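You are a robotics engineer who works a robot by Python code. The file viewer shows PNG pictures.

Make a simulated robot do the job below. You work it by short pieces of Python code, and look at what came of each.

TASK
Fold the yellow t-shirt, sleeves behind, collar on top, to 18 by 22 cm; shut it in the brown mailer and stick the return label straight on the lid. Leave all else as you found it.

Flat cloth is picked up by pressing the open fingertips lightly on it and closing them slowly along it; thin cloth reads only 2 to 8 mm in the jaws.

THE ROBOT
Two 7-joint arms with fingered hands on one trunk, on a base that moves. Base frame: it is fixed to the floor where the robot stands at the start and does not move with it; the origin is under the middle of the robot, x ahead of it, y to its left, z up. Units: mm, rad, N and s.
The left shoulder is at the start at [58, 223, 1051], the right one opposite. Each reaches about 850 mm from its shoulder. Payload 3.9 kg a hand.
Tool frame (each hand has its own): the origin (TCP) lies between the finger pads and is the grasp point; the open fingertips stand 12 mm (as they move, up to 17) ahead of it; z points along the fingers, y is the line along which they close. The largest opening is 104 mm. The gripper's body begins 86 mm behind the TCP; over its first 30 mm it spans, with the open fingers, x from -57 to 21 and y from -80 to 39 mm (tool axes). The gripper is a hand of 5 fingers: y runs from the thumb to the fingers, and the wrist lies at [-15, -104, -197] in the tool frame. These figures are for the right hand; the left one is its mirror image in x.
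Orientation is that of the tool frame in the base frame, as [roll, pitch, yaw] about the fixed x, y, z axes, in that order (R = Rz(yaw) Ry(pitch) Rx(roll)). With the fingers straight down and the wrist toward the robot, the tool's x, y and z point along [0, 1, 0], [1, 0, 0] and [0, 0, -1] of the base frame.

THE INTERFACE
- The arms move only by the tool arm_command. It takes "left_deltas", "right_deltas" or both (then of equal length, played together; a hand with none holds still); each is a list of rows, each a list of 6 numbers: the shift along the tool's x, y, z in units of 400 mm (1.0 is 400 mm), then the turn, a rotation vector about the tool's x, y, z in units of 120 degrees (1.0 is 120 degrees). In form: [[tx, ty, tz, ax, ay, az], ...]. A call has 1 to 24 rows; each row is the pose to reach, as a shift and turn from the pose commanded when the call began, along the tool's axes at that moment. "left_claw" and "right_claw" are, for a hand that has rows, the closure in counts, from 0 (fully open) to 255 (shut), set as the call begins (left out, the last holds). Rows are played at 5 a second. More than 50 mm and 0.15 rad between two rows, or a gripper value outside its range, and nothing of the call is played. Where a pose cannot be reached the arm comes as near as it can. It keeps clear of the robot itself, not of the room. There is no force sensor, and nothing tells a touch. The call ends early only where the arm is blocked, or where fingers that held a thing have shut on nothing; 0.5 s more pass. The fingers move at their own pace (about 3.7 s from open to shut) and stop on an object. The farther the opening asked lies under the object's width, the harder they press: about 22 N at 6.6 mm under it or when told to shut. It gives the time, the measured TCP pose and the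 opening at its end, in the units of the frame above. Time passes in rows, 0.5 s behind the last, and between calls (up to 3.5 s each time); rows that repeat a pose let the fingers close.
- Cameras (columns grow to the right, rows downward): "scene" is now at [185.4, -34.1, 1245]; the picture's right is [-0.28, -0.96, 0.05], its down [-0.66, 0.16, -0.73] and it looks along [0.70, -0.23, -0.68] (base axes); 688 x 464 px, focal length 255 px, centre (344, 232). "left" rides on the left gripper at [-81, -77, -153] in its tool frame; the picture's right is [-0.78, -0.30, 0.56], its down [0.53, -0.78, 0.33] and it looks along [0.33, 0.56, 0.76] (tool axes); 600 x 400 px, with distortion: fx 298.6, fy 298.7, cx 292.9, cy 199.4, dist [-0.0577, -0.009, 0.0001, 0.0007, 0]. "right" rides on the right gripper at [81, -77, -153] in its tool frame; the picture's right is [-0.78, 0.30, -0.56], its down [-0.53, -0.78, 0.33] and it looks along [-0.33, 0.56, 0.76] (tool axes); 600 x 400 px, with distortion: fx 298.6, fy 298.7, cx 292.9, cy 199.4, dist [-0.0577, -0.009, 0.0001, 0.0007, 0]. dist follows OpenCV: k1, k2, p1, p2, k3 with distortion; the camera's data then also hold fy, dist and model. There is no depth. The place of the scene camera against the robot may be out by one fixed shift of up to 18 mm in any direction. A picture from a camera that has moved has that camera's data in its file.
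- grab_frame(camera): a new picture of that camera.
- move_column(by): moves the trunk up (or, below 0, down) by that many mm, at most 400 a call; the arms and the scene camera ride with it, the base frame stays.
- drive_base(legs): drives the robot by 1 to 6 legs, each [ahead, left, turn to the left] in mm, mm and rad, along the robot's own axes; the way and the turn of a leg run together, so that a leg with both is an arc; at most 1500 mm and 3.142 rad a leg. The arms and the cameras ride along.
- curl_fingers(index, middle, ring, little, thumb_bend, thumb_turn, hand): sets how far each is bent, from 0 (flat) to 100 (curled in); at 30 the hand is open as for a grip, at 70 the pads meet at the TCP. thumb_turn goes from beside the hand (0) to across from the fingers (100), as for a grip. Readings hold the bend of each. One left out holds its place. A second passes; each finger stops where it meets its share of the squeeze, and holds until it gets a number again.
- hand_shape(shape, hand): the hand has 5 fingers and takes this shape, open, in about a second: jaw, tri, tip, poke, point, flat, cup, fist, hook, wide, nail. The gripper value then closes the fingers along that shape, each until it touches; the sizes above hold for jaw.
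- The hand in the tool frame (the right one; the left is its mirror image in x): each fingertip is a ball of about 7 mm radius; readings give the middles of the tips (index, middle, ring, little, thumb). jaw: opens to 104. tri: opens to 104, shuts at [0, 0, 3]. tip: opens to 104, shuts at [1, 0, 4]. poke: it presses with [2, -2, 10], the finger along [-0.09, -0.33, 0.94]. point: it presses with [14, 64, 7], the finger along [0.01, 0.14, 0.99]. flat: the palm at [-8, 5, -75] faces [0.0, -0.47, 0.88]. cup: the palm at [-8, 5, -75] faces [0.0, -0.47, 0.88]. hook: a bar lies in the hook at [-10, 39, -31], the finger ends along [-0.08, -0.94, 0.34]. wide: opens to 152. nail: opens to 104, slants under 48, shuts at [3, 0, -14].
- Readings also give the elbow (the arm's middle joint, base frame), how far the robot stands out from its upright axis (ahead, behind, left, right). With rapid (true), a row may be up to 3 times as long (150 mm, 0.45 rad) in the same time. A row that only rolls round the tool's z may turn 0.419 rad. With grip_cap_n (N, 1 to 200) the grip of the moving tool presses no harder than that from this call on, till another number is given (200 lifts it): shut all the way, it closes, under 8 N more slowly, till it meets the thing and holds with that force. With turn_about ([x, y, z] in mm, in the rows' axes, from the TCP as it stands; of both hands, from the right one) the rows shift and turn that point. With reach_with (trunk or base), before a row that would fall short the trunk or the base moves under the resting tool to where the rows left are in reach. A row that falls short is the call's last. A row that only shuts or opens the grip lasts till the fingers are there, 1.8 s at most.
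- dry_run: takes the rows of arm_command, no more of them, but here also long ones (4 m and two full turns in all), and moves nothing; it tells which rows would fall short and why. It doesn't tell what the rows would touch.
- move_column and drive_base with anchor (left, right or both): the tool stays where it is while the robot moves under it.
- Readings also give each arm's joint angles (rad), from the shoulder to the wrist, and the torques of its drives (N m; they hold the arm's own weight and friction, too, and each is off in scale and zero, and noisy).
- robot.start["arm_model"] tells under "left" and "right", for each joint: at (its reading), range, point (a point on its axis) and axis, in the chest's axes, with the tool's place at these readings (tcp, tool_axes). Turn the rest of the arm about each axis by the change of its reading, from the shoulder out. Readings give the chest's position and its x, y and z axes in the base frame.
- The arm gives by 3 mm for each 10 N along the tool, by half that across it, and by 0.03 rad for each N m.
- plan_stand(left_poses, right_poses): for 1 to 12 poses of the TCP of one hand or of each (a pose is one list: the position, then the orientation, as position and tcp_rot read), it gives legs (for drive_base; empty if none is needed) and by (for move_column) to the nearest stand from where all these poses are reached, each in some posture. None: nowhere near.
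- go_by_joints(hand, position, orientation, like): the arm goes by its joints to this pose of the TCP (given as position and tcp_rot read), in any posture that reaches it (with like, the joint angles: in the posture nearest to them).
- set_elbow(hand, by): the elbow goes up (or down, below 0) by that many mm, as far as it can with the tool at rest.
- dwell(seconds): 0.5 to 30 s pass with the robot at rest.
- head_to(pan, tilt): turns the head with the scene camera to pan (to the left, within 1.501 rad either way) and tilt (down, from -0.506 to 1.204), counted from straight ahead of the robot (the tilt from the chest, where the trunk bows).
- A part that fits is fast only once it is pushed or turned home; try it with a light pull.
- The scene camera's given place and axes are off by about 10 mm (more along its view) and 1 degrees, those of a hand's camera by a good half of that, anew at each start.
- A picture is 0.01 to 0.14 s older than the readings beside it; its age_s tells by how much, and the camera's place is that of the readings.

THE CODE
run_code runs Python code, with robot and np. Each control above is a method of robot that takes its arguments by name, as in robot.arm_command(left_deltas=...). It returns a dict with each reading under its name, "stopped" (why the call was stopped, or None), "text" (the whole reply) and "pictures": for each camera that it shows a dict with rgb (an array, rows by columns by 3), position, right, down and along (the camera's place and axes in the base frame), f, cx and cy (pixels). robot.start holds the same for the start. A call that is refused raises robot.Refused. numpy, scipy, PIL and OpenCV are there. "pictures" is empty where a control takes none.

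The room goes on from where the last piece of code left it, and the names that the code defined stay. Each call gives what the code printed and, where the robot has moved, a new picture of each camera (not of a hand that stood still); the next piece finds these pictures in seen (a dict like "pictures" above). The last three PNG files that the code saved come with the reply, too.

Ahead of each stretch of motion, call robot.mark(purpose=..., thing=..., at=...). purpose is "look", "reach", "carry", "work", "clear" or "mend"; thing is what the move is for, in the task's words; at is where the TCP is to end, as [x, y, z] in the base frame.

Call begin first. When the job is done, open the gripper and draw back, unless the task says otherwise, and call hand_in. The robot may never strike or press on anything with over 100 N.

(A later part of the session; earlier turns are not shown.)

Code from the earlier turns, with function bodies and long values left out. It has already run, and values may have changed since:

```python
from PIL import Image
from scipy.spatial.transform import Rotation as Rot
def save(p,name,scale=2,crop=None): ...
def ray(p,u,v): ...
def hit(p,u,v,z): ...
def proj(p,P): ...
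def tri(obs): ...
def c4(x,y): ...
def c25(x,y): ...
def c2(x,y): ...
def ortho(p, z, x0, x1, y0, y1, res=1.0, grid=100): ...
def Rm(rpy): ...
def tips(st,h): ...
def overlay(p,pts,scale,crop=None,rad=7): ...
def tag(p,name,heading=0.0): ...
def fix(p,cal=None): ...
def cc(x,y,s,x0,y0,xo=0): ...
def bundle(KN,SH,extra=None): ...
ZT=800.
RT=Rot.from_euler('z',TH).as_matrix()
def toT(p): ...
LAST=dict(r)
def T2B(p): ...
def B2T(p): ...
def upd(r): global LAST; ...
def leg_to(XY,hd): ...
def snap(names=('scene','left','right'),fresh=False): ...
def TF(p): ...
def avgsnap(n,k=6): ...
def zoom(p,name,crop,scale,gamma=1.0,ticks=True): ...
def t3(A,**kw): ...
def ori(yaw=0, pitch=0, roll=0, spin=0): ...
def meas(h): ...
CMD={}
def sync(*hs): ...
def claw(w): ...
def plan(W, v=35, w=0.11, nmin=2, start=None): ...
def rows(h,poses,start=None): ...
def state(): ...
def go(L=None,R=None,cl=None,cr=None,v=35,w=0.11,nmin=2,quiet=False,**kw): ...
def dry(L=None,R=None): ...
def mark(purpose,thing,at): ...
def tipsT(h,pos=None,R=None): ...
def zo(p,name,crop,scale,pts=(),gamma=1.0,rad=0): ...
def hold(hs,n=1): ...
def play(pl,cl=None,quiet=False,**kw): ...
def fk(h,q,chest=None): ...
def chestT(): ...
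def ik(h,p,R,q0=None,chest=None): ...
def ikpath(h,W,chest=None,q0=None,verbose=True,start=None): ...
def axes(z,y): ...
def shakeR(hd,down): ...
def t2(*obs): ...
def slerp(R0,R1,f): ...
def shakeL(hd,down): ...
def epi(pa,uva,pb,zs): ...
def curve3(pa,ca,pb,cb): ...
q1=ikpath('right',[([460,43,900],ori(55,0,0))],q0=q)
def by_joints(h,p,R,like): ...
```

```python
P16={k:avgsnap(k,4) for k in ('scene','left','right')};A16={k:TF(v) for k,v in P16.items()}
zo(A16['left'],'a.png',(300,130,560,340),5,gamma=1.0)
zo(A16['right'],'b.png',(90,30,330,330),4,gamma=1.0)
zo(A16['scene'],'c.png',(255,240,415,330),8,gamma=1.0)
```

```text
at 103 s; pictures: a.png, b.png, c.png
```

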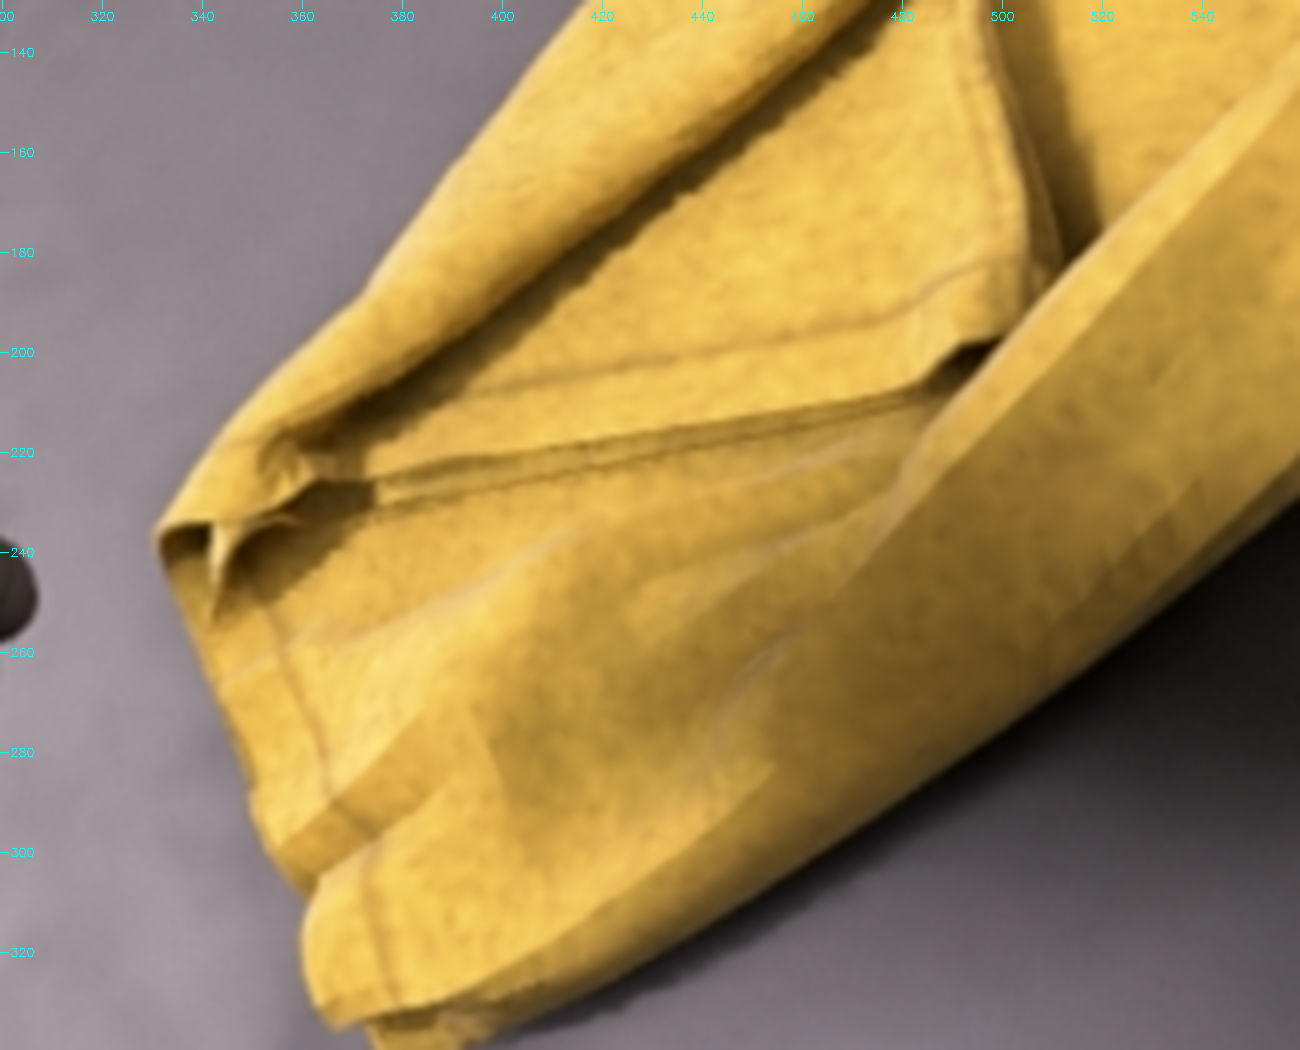

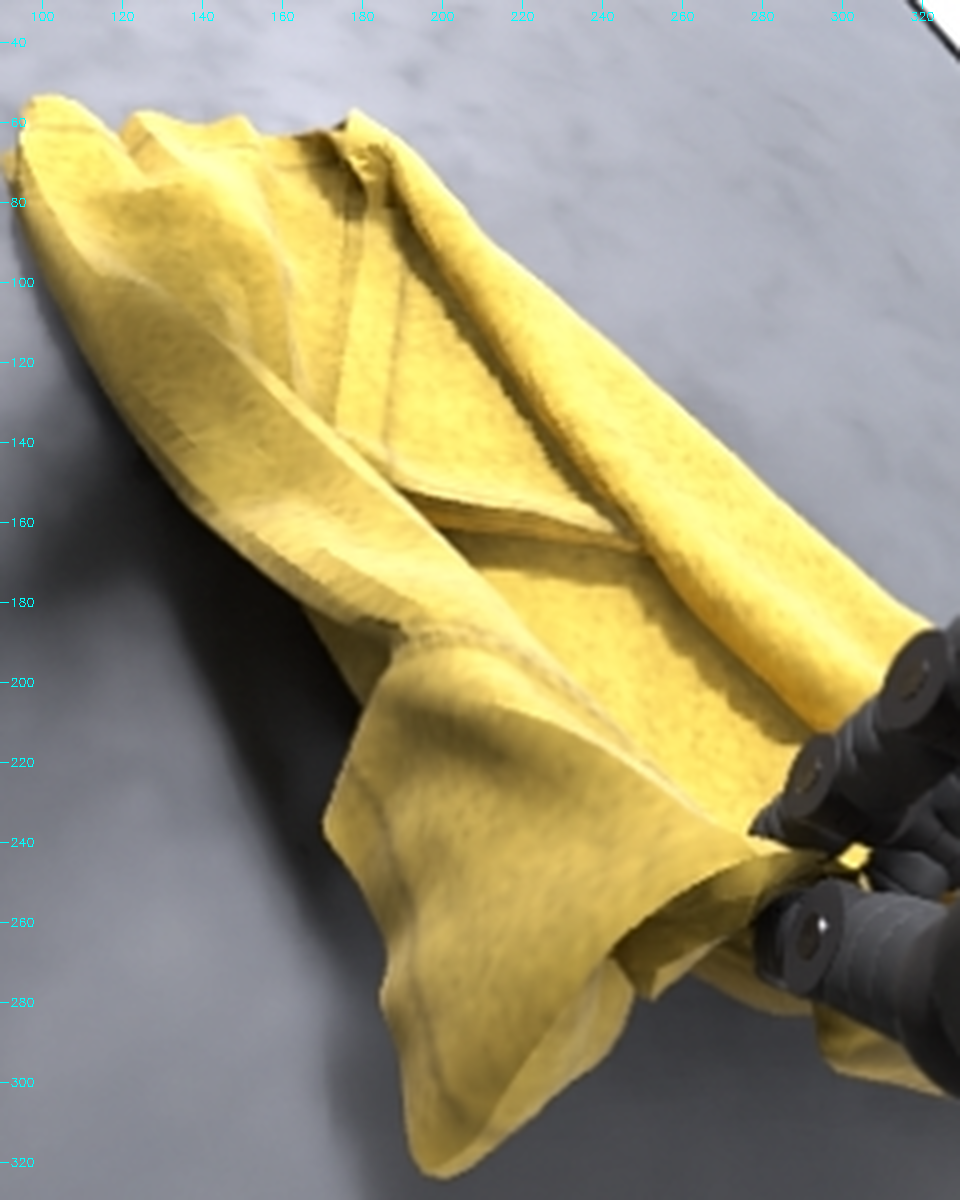

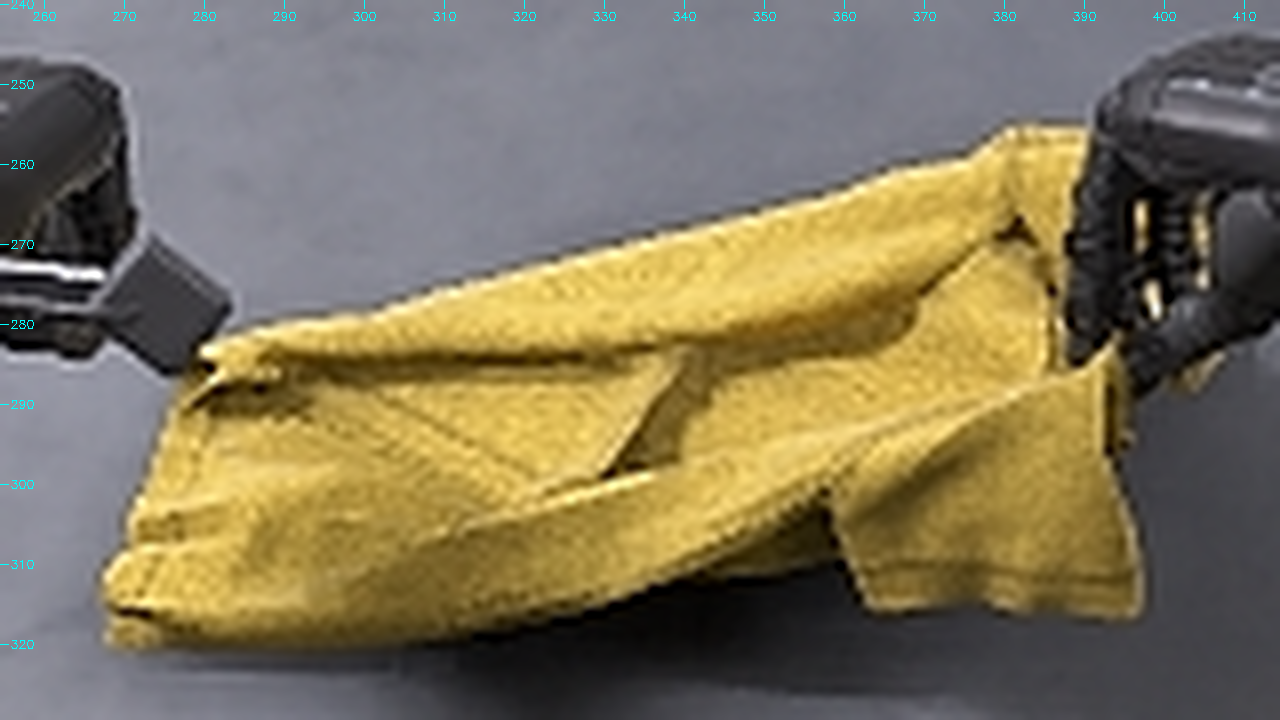

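```python
print('ridge end',t3(A16,left=(363,331),scene=(268,314.5),right=(95,57)))
print('ridge stitch',t3(A16,left=(379,330),scene=(273.5,316),right=(94,63)))
print('valley',t3(A16,left=(362,307),scene=(271,308),right=(120,62)))
print('bump2',t3(A16,left=(353,298),scene=(271,305),right=(125,58)))
print('bottom corner',t3(A16,left=(375,340),scene=(269,320),right=(91,70)))
print('cornerA',t3(A16,left=(492,199),scene=(327,297),right=(186,148)))
Image.fromarray(ortho(A16['left'],ZT+12,420,660,180,440,0.3,20)).save('a.png')
```

```text
ridge end (array([481.5, 380.6, 818.2]), [3.5, 2.7, 1.8])
ridge stitch (array([475.8, 365.4, 821.3]), [4.4, 4.3, 0.9])
valley (array([506.1, 377.6, 809.7]), [1.6, 0.8, 1.7])
bump2 (array([513.9, 379.2, 814.1]), [1.4, 1.9, 0.7])
bottom corner (array([475.6, 380.5, 799.6]), [3.7, 3.0, 1.8])
cornerA (array([532.1, 228.3, 808.8]), [10.8, 11.8, 1.1])
at 103 s; pictures: a.png
```

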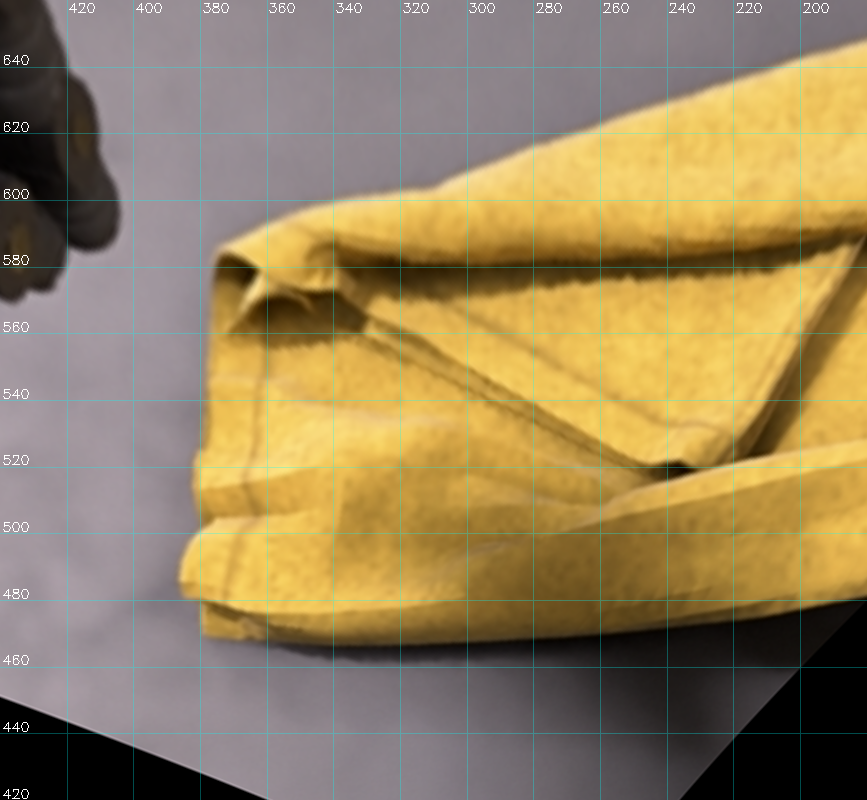

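```python
mark('mend','yellow t-shirt hem corner',[486,357,810])
r=go(L=[([488,358,862],ori(0,3,0)),([486,357,810],None)],cl=claw(48),v=[16,11])
P17=snap(['left'],fresh=True);zo(TF(P17['left']),'a.png',(200,130,460,360),4)
r=play(hold(['left'],2),{'left':255})
print(LAST['left_fingertips'])
```

```text
left [485.6 357.3 813.5] err [-0.4  0.3  3.5] rot err 0.005 w 48.5 q [ 1.19  0.76 -1.92  1.78  0.29 -0.94  1.66] elb [ 258.  607. 1162.]
right [504.8  46.9 930. ] err [-0.2 -0.1 -0. ] rot err 0.003 w 0.0 q [ 1.16  0.86 -1.49  1.72  1.32 -0.63  0.24] elb [ 239. -285. 1173.]
t 105.3 chest [ -11.  173. 1262.] [-376.0, 16.0]
left [486.7 356.1 814.5] err [ 0.7 -0.9  4.5] rot err 0.007 w 0.0 q [ 1.19  0.76 -1.92  1.78  0.29 -0.95  1.66] elb [ 258.  607. 1162.]
right [504.9  46.7 930. ] err [-0.1 -0.3 -0. ] rot err 0.003 w 0.0 q [ 1.16  0.86 -1.49  1.72  1.32 -0.63  0.24] elb [ 239. -285. 1173.]
t 108.9 chest [ -11.  172. 1262.] [-376.0, 16.0]
[[-7.0, 4.3, 4.9], [11.9, 4.9, 3.2], [28.7, -0.1, 0.3], [41.8, 1.4, -12.1], [-1.3, -10.2, 3.5]]
at 109 s; pictures: scene, left, a.png
```

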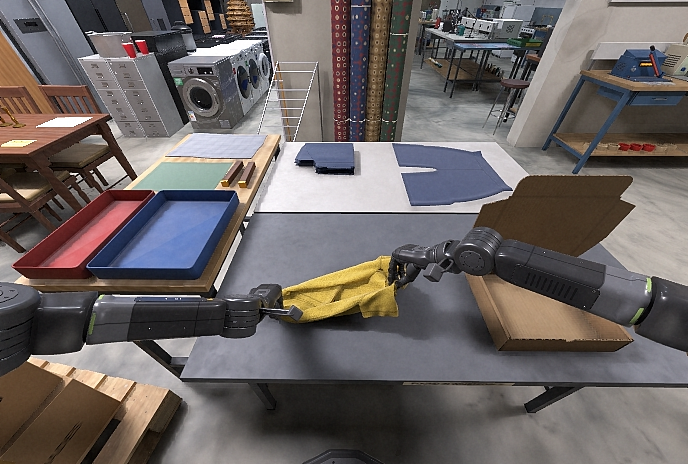

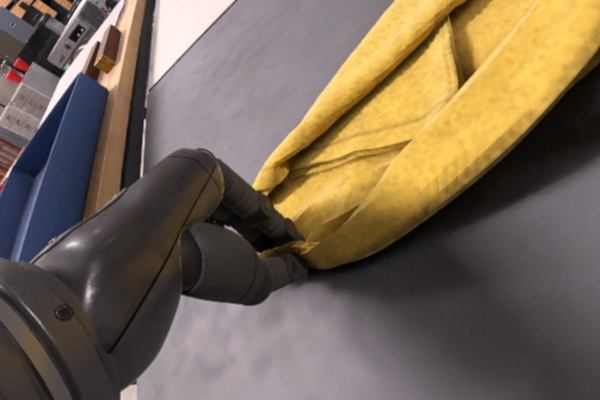

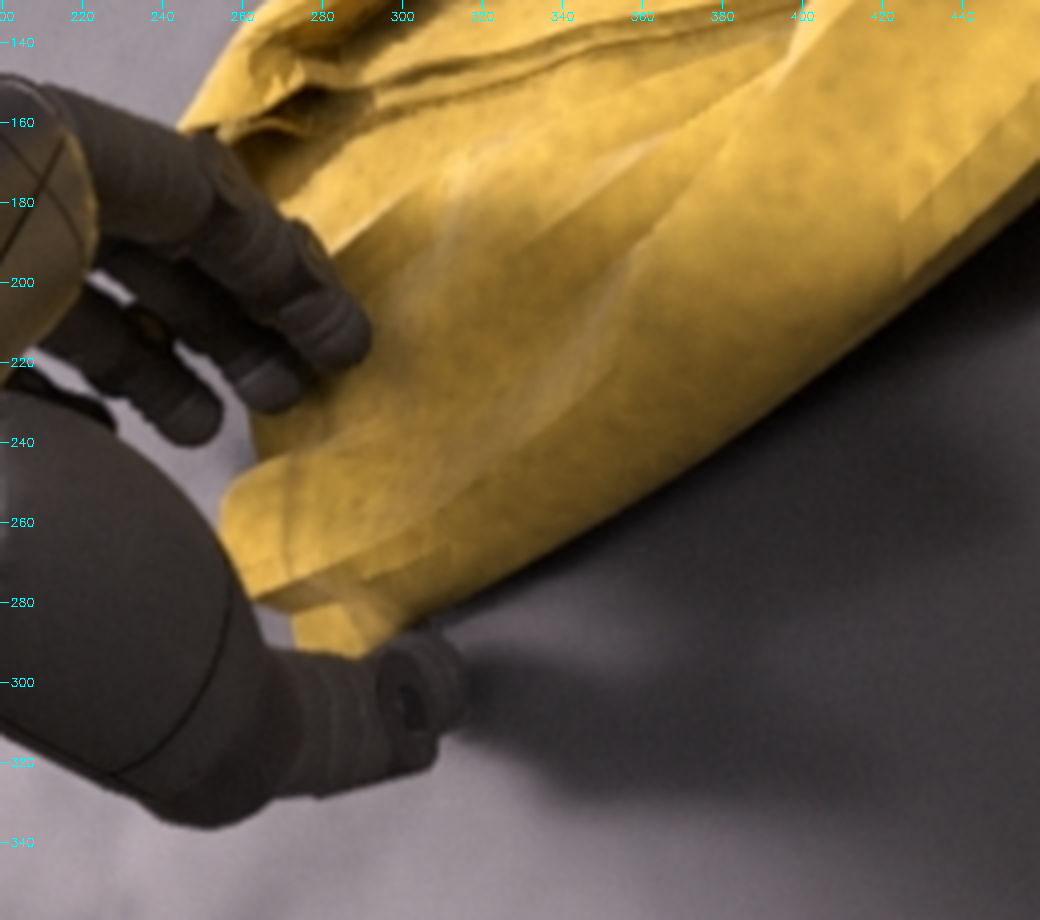

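```python
Lw=[([495,358,870],ori(0,3,0)),([560,362,1000],ori(0,12,0)),([660,362,1170],ori(0,25,0)),([770,362,1245],ori(0,38,0))]
Rw=[([510,45,940],ori(35,5,14)),([560,42,1035],ori(22,12,20)),([660,40,1205],ori(10,25,25)),([770,40,1280],ori(5,38,25))]
ikpath('left',Lw);ikpath('right',Rw)
r=dry(L=Lw,R=Rw)
if 'every row is in reach' in r['text']:
    mark('work','yellow t-shirt',[770,362,1245])
    r=go(L=Lw,R=Rw,v=[16,25,28,25],w=0.1)
    P18=snap(fresh=True);A18={k:TF(v) for k,v in P18.items()}
    zo(A18['scene'],'a.png',(240,90,440,290),6,gamma=0.6)
```

```text
left [495. 358. 870.] err 0.0 q [ 1.14  0.82 -1.68  1.87  0.42 -1.06  1.43] margin 0.64 j4 elb [ 242.  624. 1160.] wr [ 416.  373. 1019.]
left [ 560.  362. 1000.] err 0.0 q [ 1.26  0.85 -1.47  1.9   0.53 -1.14  1.25] margin 0.62 j4 elb [ 249.  629. 1193.] wr [ 458.  377. 1135.]
left [ 660.  362. 1170.] err 0.0 q [ 1.51  0.73 -1.35  1.65  0.64 -1.11  1.05] margin 0.86 j4 elb [ 285.  600. 1249.] wr [ 531.  377. 1279.]
left [ 770.  362. 1245.] err 0.0 q [ 1.57  0.52 -1.3   1.19  0.53 -0.83  0.94] margin 0.92 j2 elb [ 322.  542. 1265.] wr [ 619.  377. 1322.]
right [510.  45. 940.] err 0.0 q [ 1.14  0.86 -1.43  1.71  1.32 -0.65  0.28] margin 0.81 j4 elb [ 235. -286. 1169.] wr [ 471.  -45. 1078.]
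right [ 560.   42. 1035.] err 0.0 q [ 1.21  0.88 -1.3   1.72  1.26 -0.67  0.55] margin 0.79 j4 elb [ 238. -291. 1189.] wr [ 493.  -57. 1156.]
right [ 660.   40. 1205.] err 0.0 q [ 1.43  0.75 -1.17  1.5   1.22 -0.72  0.66] margin 1.01 j4 elb [ 278. -259. 1233.] wr [ 555.  -58. 1295.]
right [ 770.   40. 1280.] err 0.0 q [ 1.53  0.49 -1.13  1.01  1.24 -0.53  0.41] margin 0.89 j2 elb [ 326. -186. 1258.] wr [ 639.  -50. 1341.]
every row is in reach
left fingertips at the last pose, as now bent (base frame): [[606.0, 603.0, 1245.0], [599.0, 619.0, 1245.0], [588.0, 632.0, 1245.0], [577.0, 643.0, 1256.0], [593.0, 603.0, 1236.0]]
right fingertips at the last pose, as now bent (base frame): [[710.0, 315.0, 1283.0], [719.0, 300.0, 1275.0], [726.0, 284.0, 1271.0], [733.0, 267.0, 1275.0], [705.0, 305.0, 1274.0]]
left [ 770.8  361.5 1245.6] err [ 0.8 -0.5  0.6] rot err 0.004 w 0.0 q [ 1.77  0.54 -1.67  1.21  0.63 -0.73  1.17] elb [ 314.  547. 1318.]
right [ 769.9   40.4 1280.2] err [-0.1  0.4  0.2] rot err 0.004 w 0.0 q [ 1.56  0.51 -1.19  1.04  1.24 -0.51  0.47] elb [ 323. -194. 1265.]
t 115.3 chest [  -8.  173. 1262.] [-376.0, 16.0]
at 117 s; pictures: scene, right, left, a.png
```

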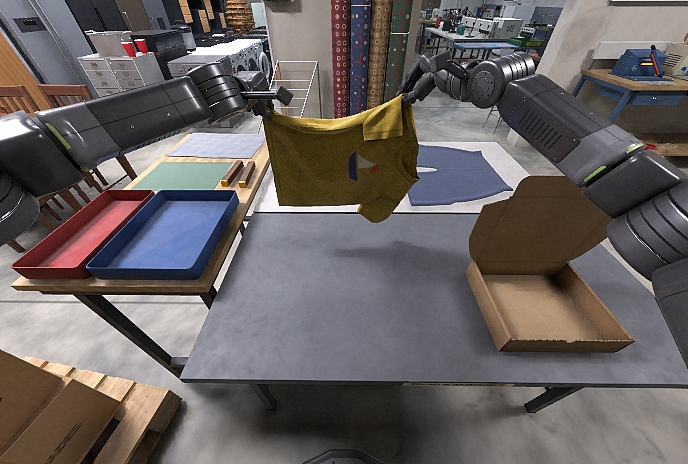

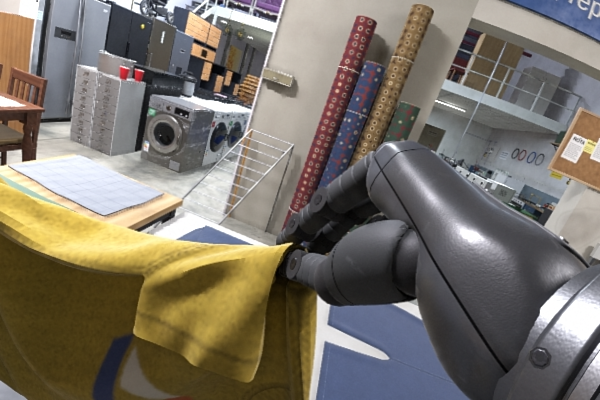

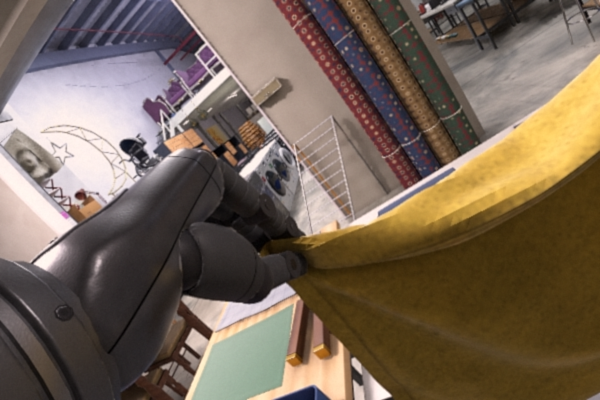

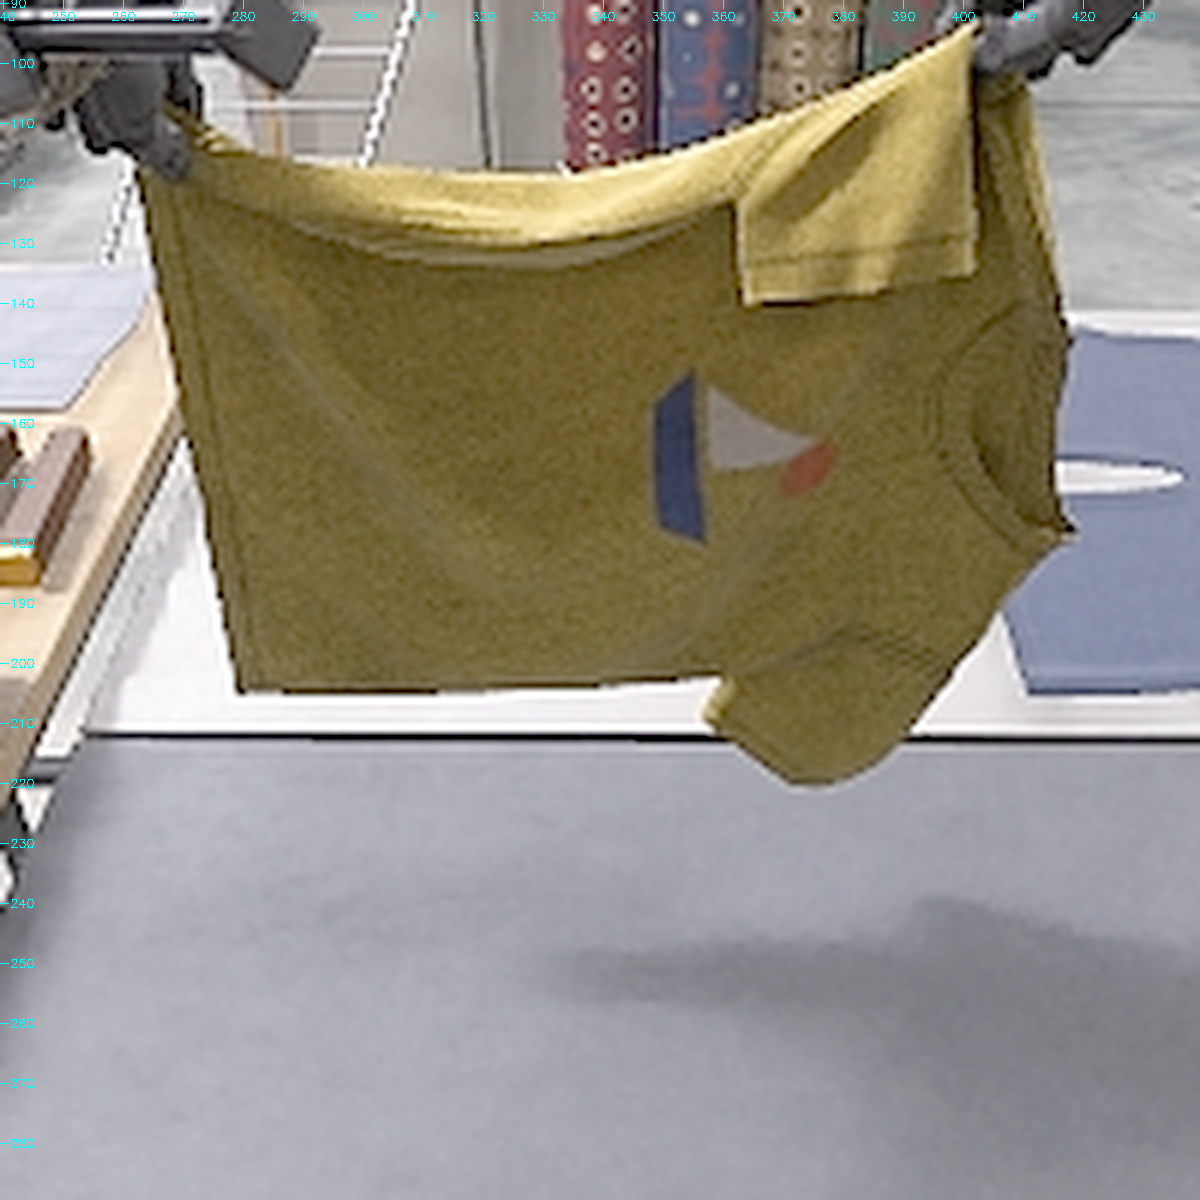

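```python
Lw=[([790,364,1160],ori(0,35,0)),([690,365,1075],ori(0,25,0)),([540,365,950],ori(0,12,0)),([400,365,850],ori(0,0,0))]
Rw=[([790,37,1195],ori(5,35,25)),([690,37,1110],ori(5,25,25)),([535,37,982],ori(5,12,25)),([378,37,868],ori(5,0,25))]
ikpath('left',Lw);ikpath('right',Rw)
r=dry(L=Lw,R=Rw)
if 'every row is in reach' in r['text']:
    mark('work','yellow t-shirt',[400,365,850])
    r=go(L=Lw,R=Rw,v=26,w=0.1)
    P19={k:avgsnap(k,4) for k in ('scene','left','right')};A19={k:TF(v) for k,v in P19.items()}
    Image.fromarray(ortho(A19['scene'],ZT+4,330,830,-100,500,0.5,50)).save('a.png')
```

```text
left [ 790.  364. 1160.] err 0.0 q [ 1.57  0.48 -1.58  1.08  0.53 -0.66  1.14] margin 0.88 j2 elb [ 329.  531. 1262.] wr [ 644.  379. 1245.]
left [ 690.  365. 1075.] err 0.0 q [ 1.4   0.68 -1.48  1.52  0.48 -0.92  1.18] margin 1.00 j4 elb [ 293.  589. 1219.] wr [ 561.  380. 1184.]
left [540. 365. 950.] err 0.0 q [ 1.13  0.86 -1.47  1.92  0.39 -1.11  1.32] margin 0.59 j4 elb [ 236.  633. 1166.] wr [ 438.  380. 1085.]
left [400. 365. 850.] err 0.0 q [ 0.83  0.95 -1.5   2.13  0.26 -1.2   1.43] margin 0.39 j4 elb [ 184.  651. 1123.] wr [ 329.  380. 1003.]
right [ 790.   37. 1195.] err 0.0 q [ 1.43  0.44 -1.17  0.89  1.36 -0.43  0.25] margin 0.84 j2 elb [ 332. -173. 1228.] wr [ 663.  -53. 1263.]
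right [ 690.   37. 1110.] err 0.0 q [ 1.23  0.68 -1.14  1.42  0.96 -0.6   0.77] margin 1.08 j2 elb [ 282. -242. 1180.] wr [ 577.  -52. 1200.]
right [535.  37. 982.] err 0.0 q [ 0.89  0.91 -1.12  1.9   0.68 -0.73  1.12] margin 0.61 j4 elb [ 202. -296. 1133.] wr [ 445.  -50. 1097.]
right [378.  37. 868.] err 0.0 q [ 0.51  1.03 -1.16  2.15  0.38 -0.75  1.37] margin 0.37 j4 elb [ 126. -320. 1105.] wr [ 314.  -47. 1001.]
every row is in reach
left fingertips at the last pose, as now bent (base frame): [[256.0, 476.0, 846.0], [247.0, 494.0, 847.0], [239.0, 508.0, 851.0], [235.0, 521.0, 863.0], [241.0, 477.0, 848.0]]
right fingertips at the last pose, as now bent (base frame): [[343.0, 177.0, 867.0], [348.0, 159.0, 860.0], [353.0, 143.0, 856.0], [363.0, 127.0, 861.0], [336.0, 165.0, 866.0]]
left [398.9 365.9 851.2] err [-1.1  0.9  1.2] rot err 0.002 w 0.0 q [ 1.19  0.92 -1.92  2.13  0.28 -1.14  1.66] elb [ 222.  646. 1176.]
right [378.4  36.9 867.7] err [ 0.4 -0.1 -0.3] rot err 0.003 w 0.0 q [ 0.61  1.04 -1.28  2.14  0.36 -0.73  1.44] elb [ 137. -323. 1117.]
t 123.8 chest [ -11.  173. 1261.] [-376.0, 16.0]
at 124 s; pictures: scene, right, left, a.png
```

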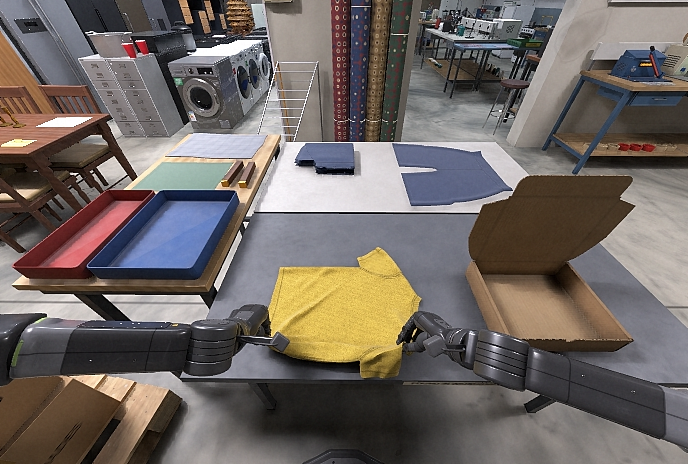

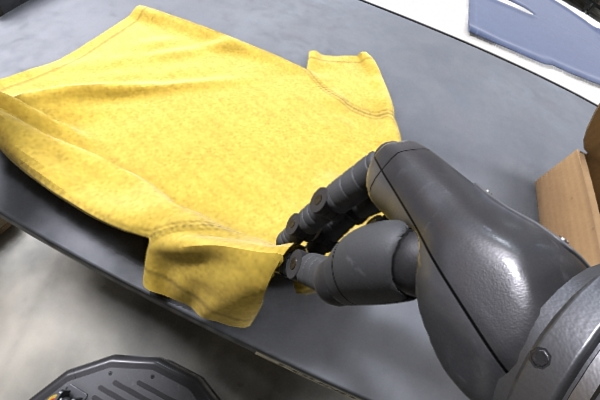

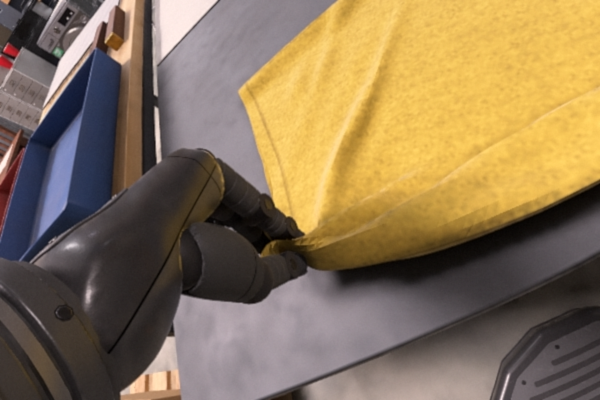

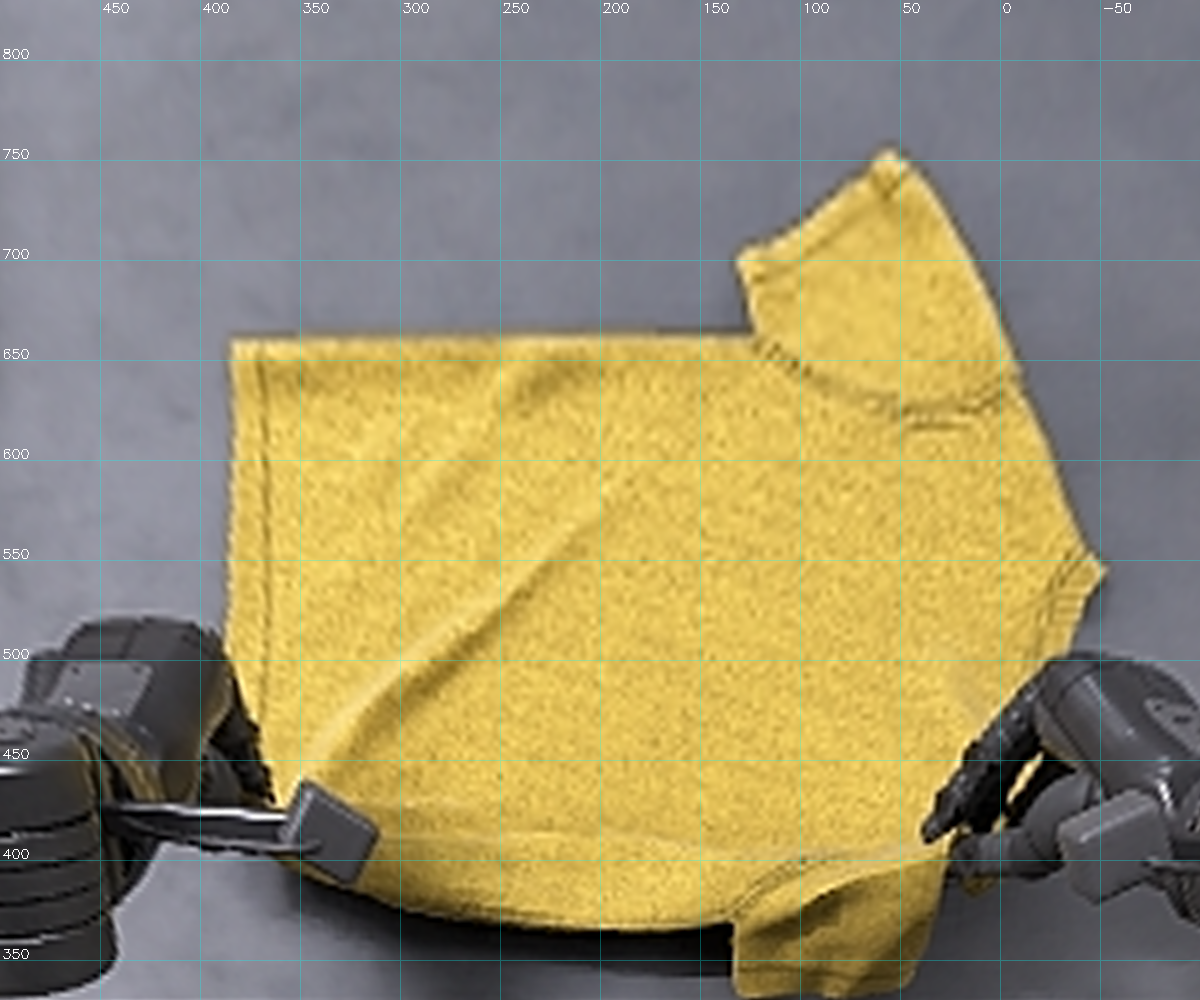

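```python
zo(A19['scene'],'a.png',(255,235,435,390),7)
Image.fromarray(ortho(A19['right'],ZT+4,300,800,-100,450,0.5,50)).save('b.png')
zo(A19['left'],'c.png',(220,60,600,300),3.5)
```

```text
at 124 s; pictures: a.png, b.png, c.png
```

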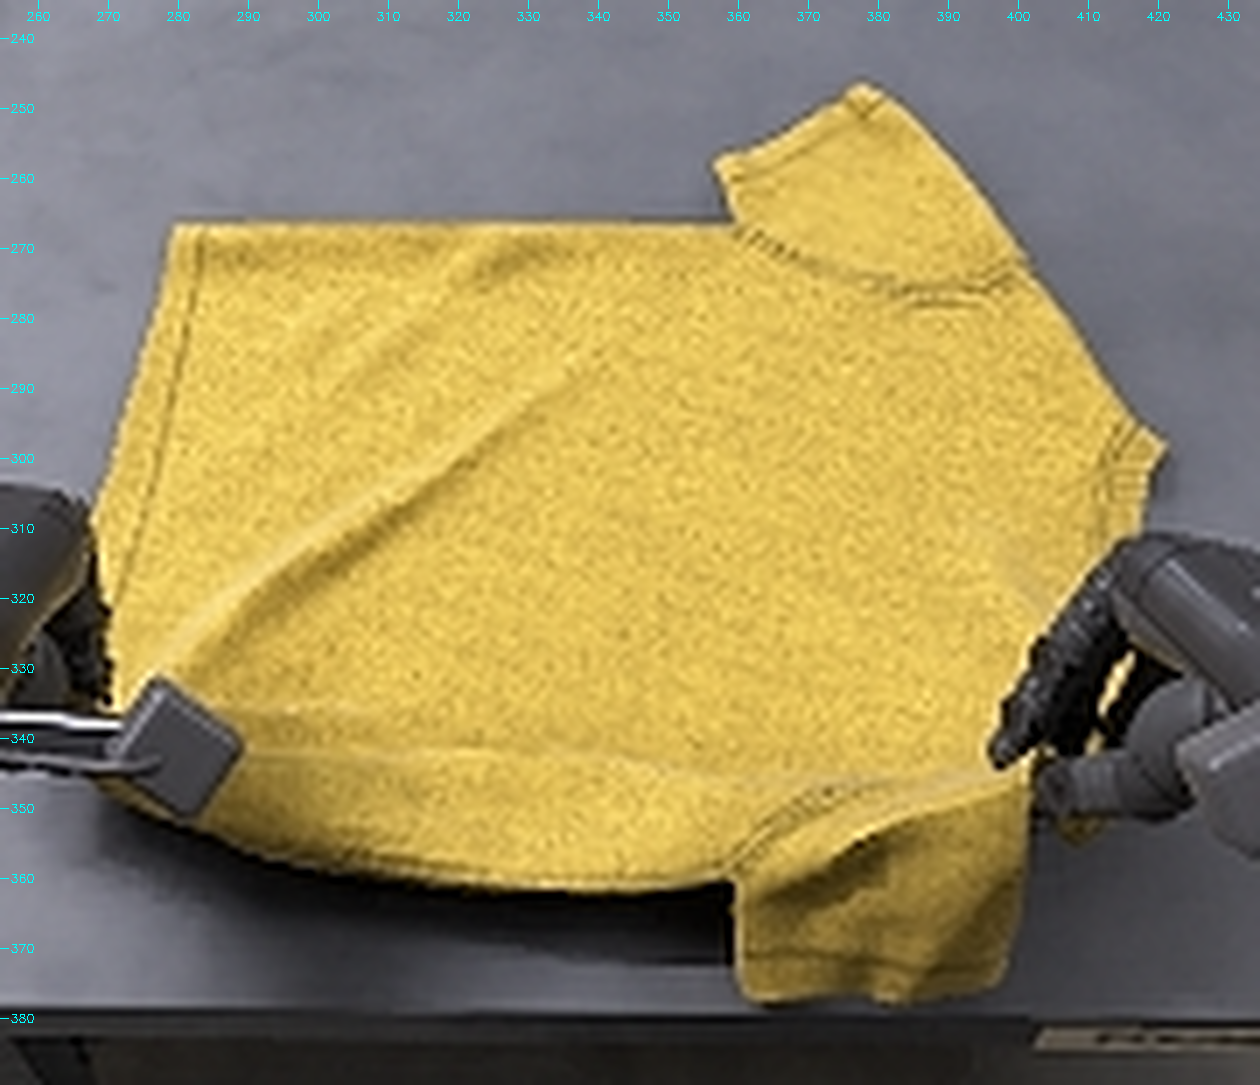

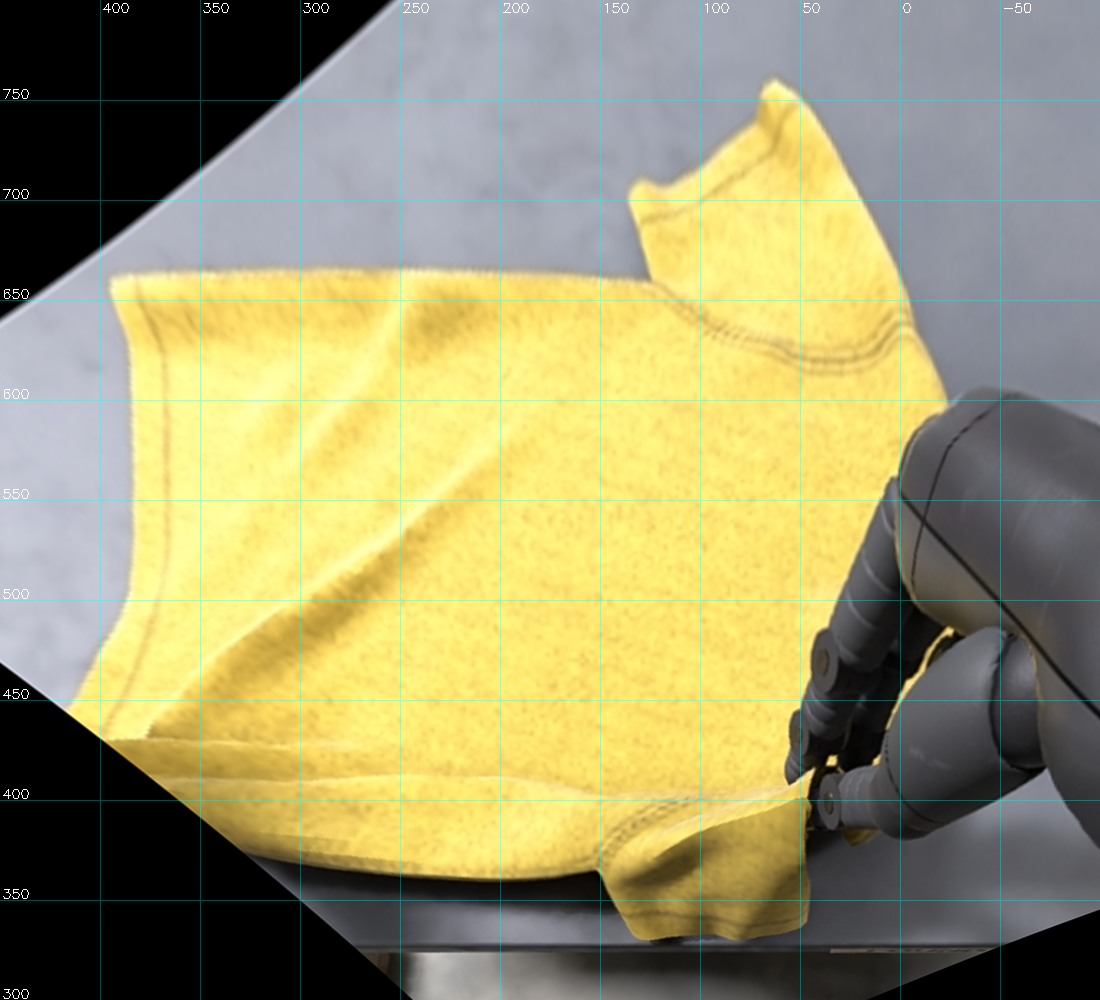

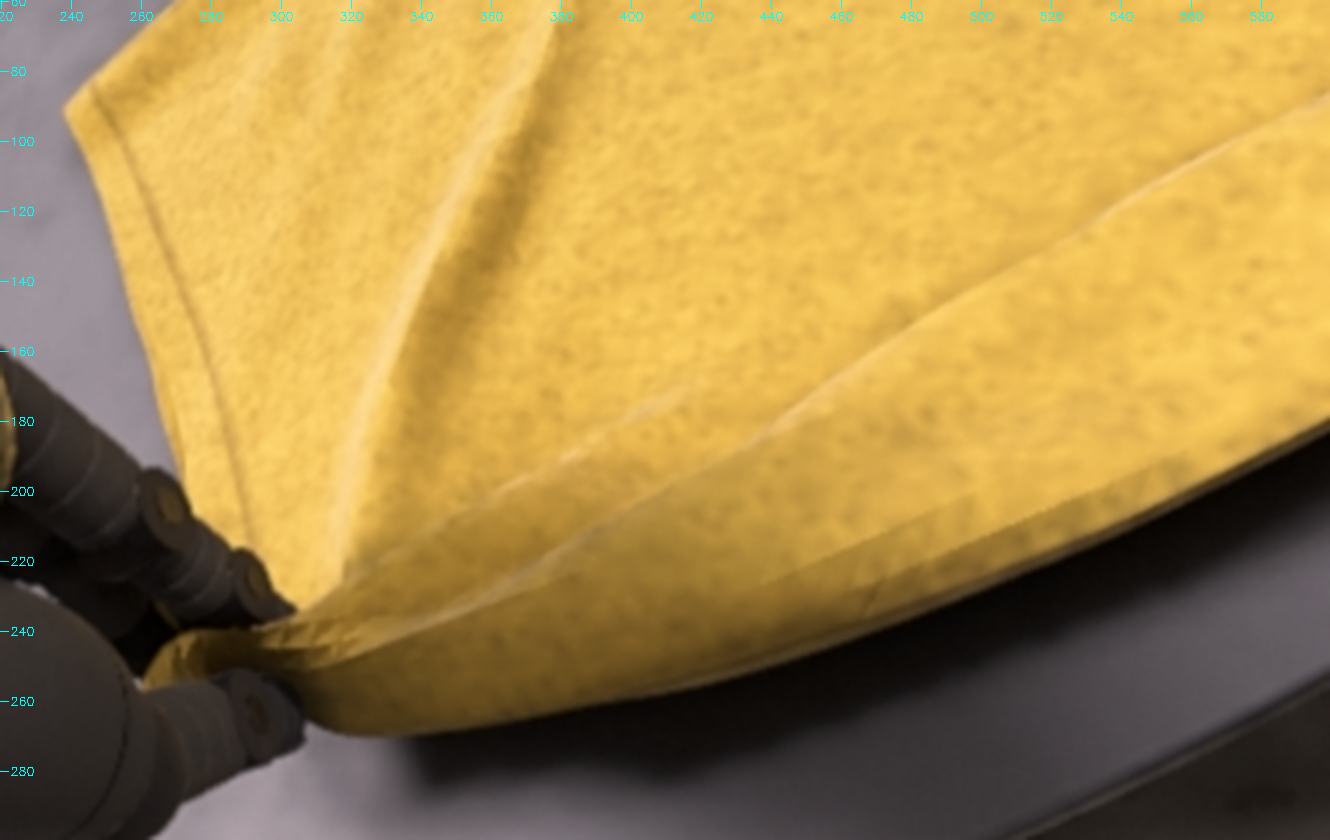

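```python
RRp=ori(35,48,0)
W1=[([372,37,824],ori(10,0,15))]
W2=[([365,30,860],ori(15,5,10)),([300,25,875],ori(28,30,3)),([268,32,840],RRp)]
ikpath('right',W1+W2+[([316,68,808],None)])
r=dry(R=W1+W2+[([316,68,808],None)])
if 'every row is in reach' in r['text']:
    mark('work','yellow t-shirt sleeve',[372,37,824])
    r=go(R=W1,v=14,quiet=True)
    mark('reach','yellow t-shirt sleeve',[316,68,808])
    pl=plan({'right':W2[:2]},v=20);pl['right']=[CMD['right']]*4+pl['right']
    r=play(pl,{'right':claw(56)})
    P20={k:avgsnap(k,3) for k in ('scene','left','right')};A20={k:TF(v) for k,v in P20.items()}
```

```text
right [372.  37. 824.] err 0.0 q [ 0.6   0.95 -1.34  2.07  0.27 -0.83  1.32] margin 0.45 j4 elb [ 147. -304. 1094.] wr [311. -29. 968.]
right [365.  30. 860.] err 0.0 q [ 0.6   1.01 -1.32  2.2   0.2  -0.89  1.26] margin 0.31 j4 elb [ 138. -317. 1109.] wr [ 295.  -32. 1002.]
right [300.  25. 875.] err 0.0 q [ 0.12  1.17 -1.24  2.29 -0.93 -0.66  1.73] margin 0.22 j4 elb [  51. -344. 1120.] wr [189. -60. 971.]
right [268.  32. 840.] err 0.0 q [ 0.18  1.08 -1.56  1.98 -1.78 -0.92  2.34] margin 0.53 j4 elb [  58. -329. 1094.] wr [144. -73. 890.]
right [316.  68. 808.] err 0.0 q [ 0.28  0.91 -1.56  1.82 -1.7  -0.86  2.34] margin 0.66 j7 elb [  88. -296. 1054.] wr [192. -37. 858.]
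every row is in reach
right fingertips at the last pose, as now bent (base frame): [[271.0, 184.0, 809.0], [285.0, 171.0, 808.0], [296.0, 157.0, 808.0], [304.0, 142.0, 818.0], [271.0, 172.0, 802.0]]
left [398.6 365.7 852. ] err [-1.4  0.7  2. ] rot err 0.002 w 0.0 q [ 1.19  0.92 -1.92  2.13  0.28 -1.14  1.66] elb [ 222.  646. 1176.]
right [299.3  25.  875.5] err [-0.7 -0.   0.5] rot err 0.004 w 55.5 q [ 0.16  1.18 -1.29  2.3  -0.93 -0.69  1.72] elb [  57. -346. 1122.]
t 129.2 chest [ -12.  173. 1261.] [-376.0, 16.0]
at 129 s; pictures: scene, right
```

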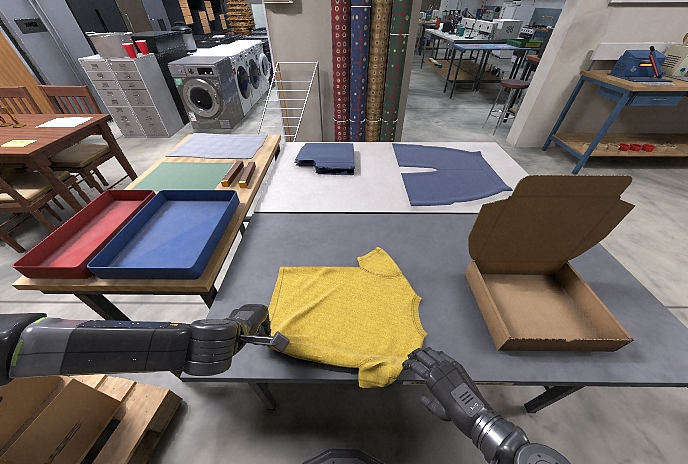

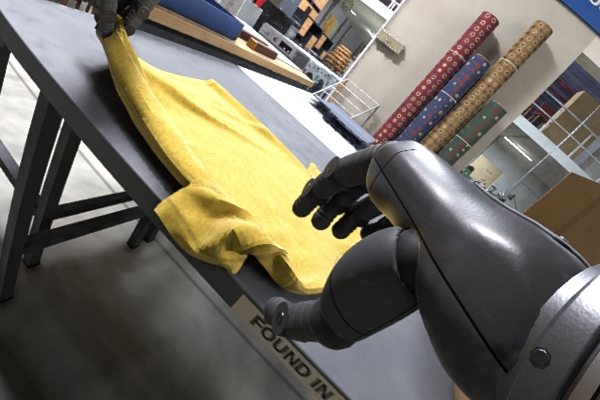

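```python
zo(A20['right'],'a.png',(130,150,340,320),6)
zo(A20['scene'],'b.png',(340,280,450,400),9)
Image.fromarray(ortho(A20['scene'],ZT+4,280,780,-100,450,0.5,50)).save('c.png')
```

```text
at 129 s; pictures: a.png, b.png, c.png
```

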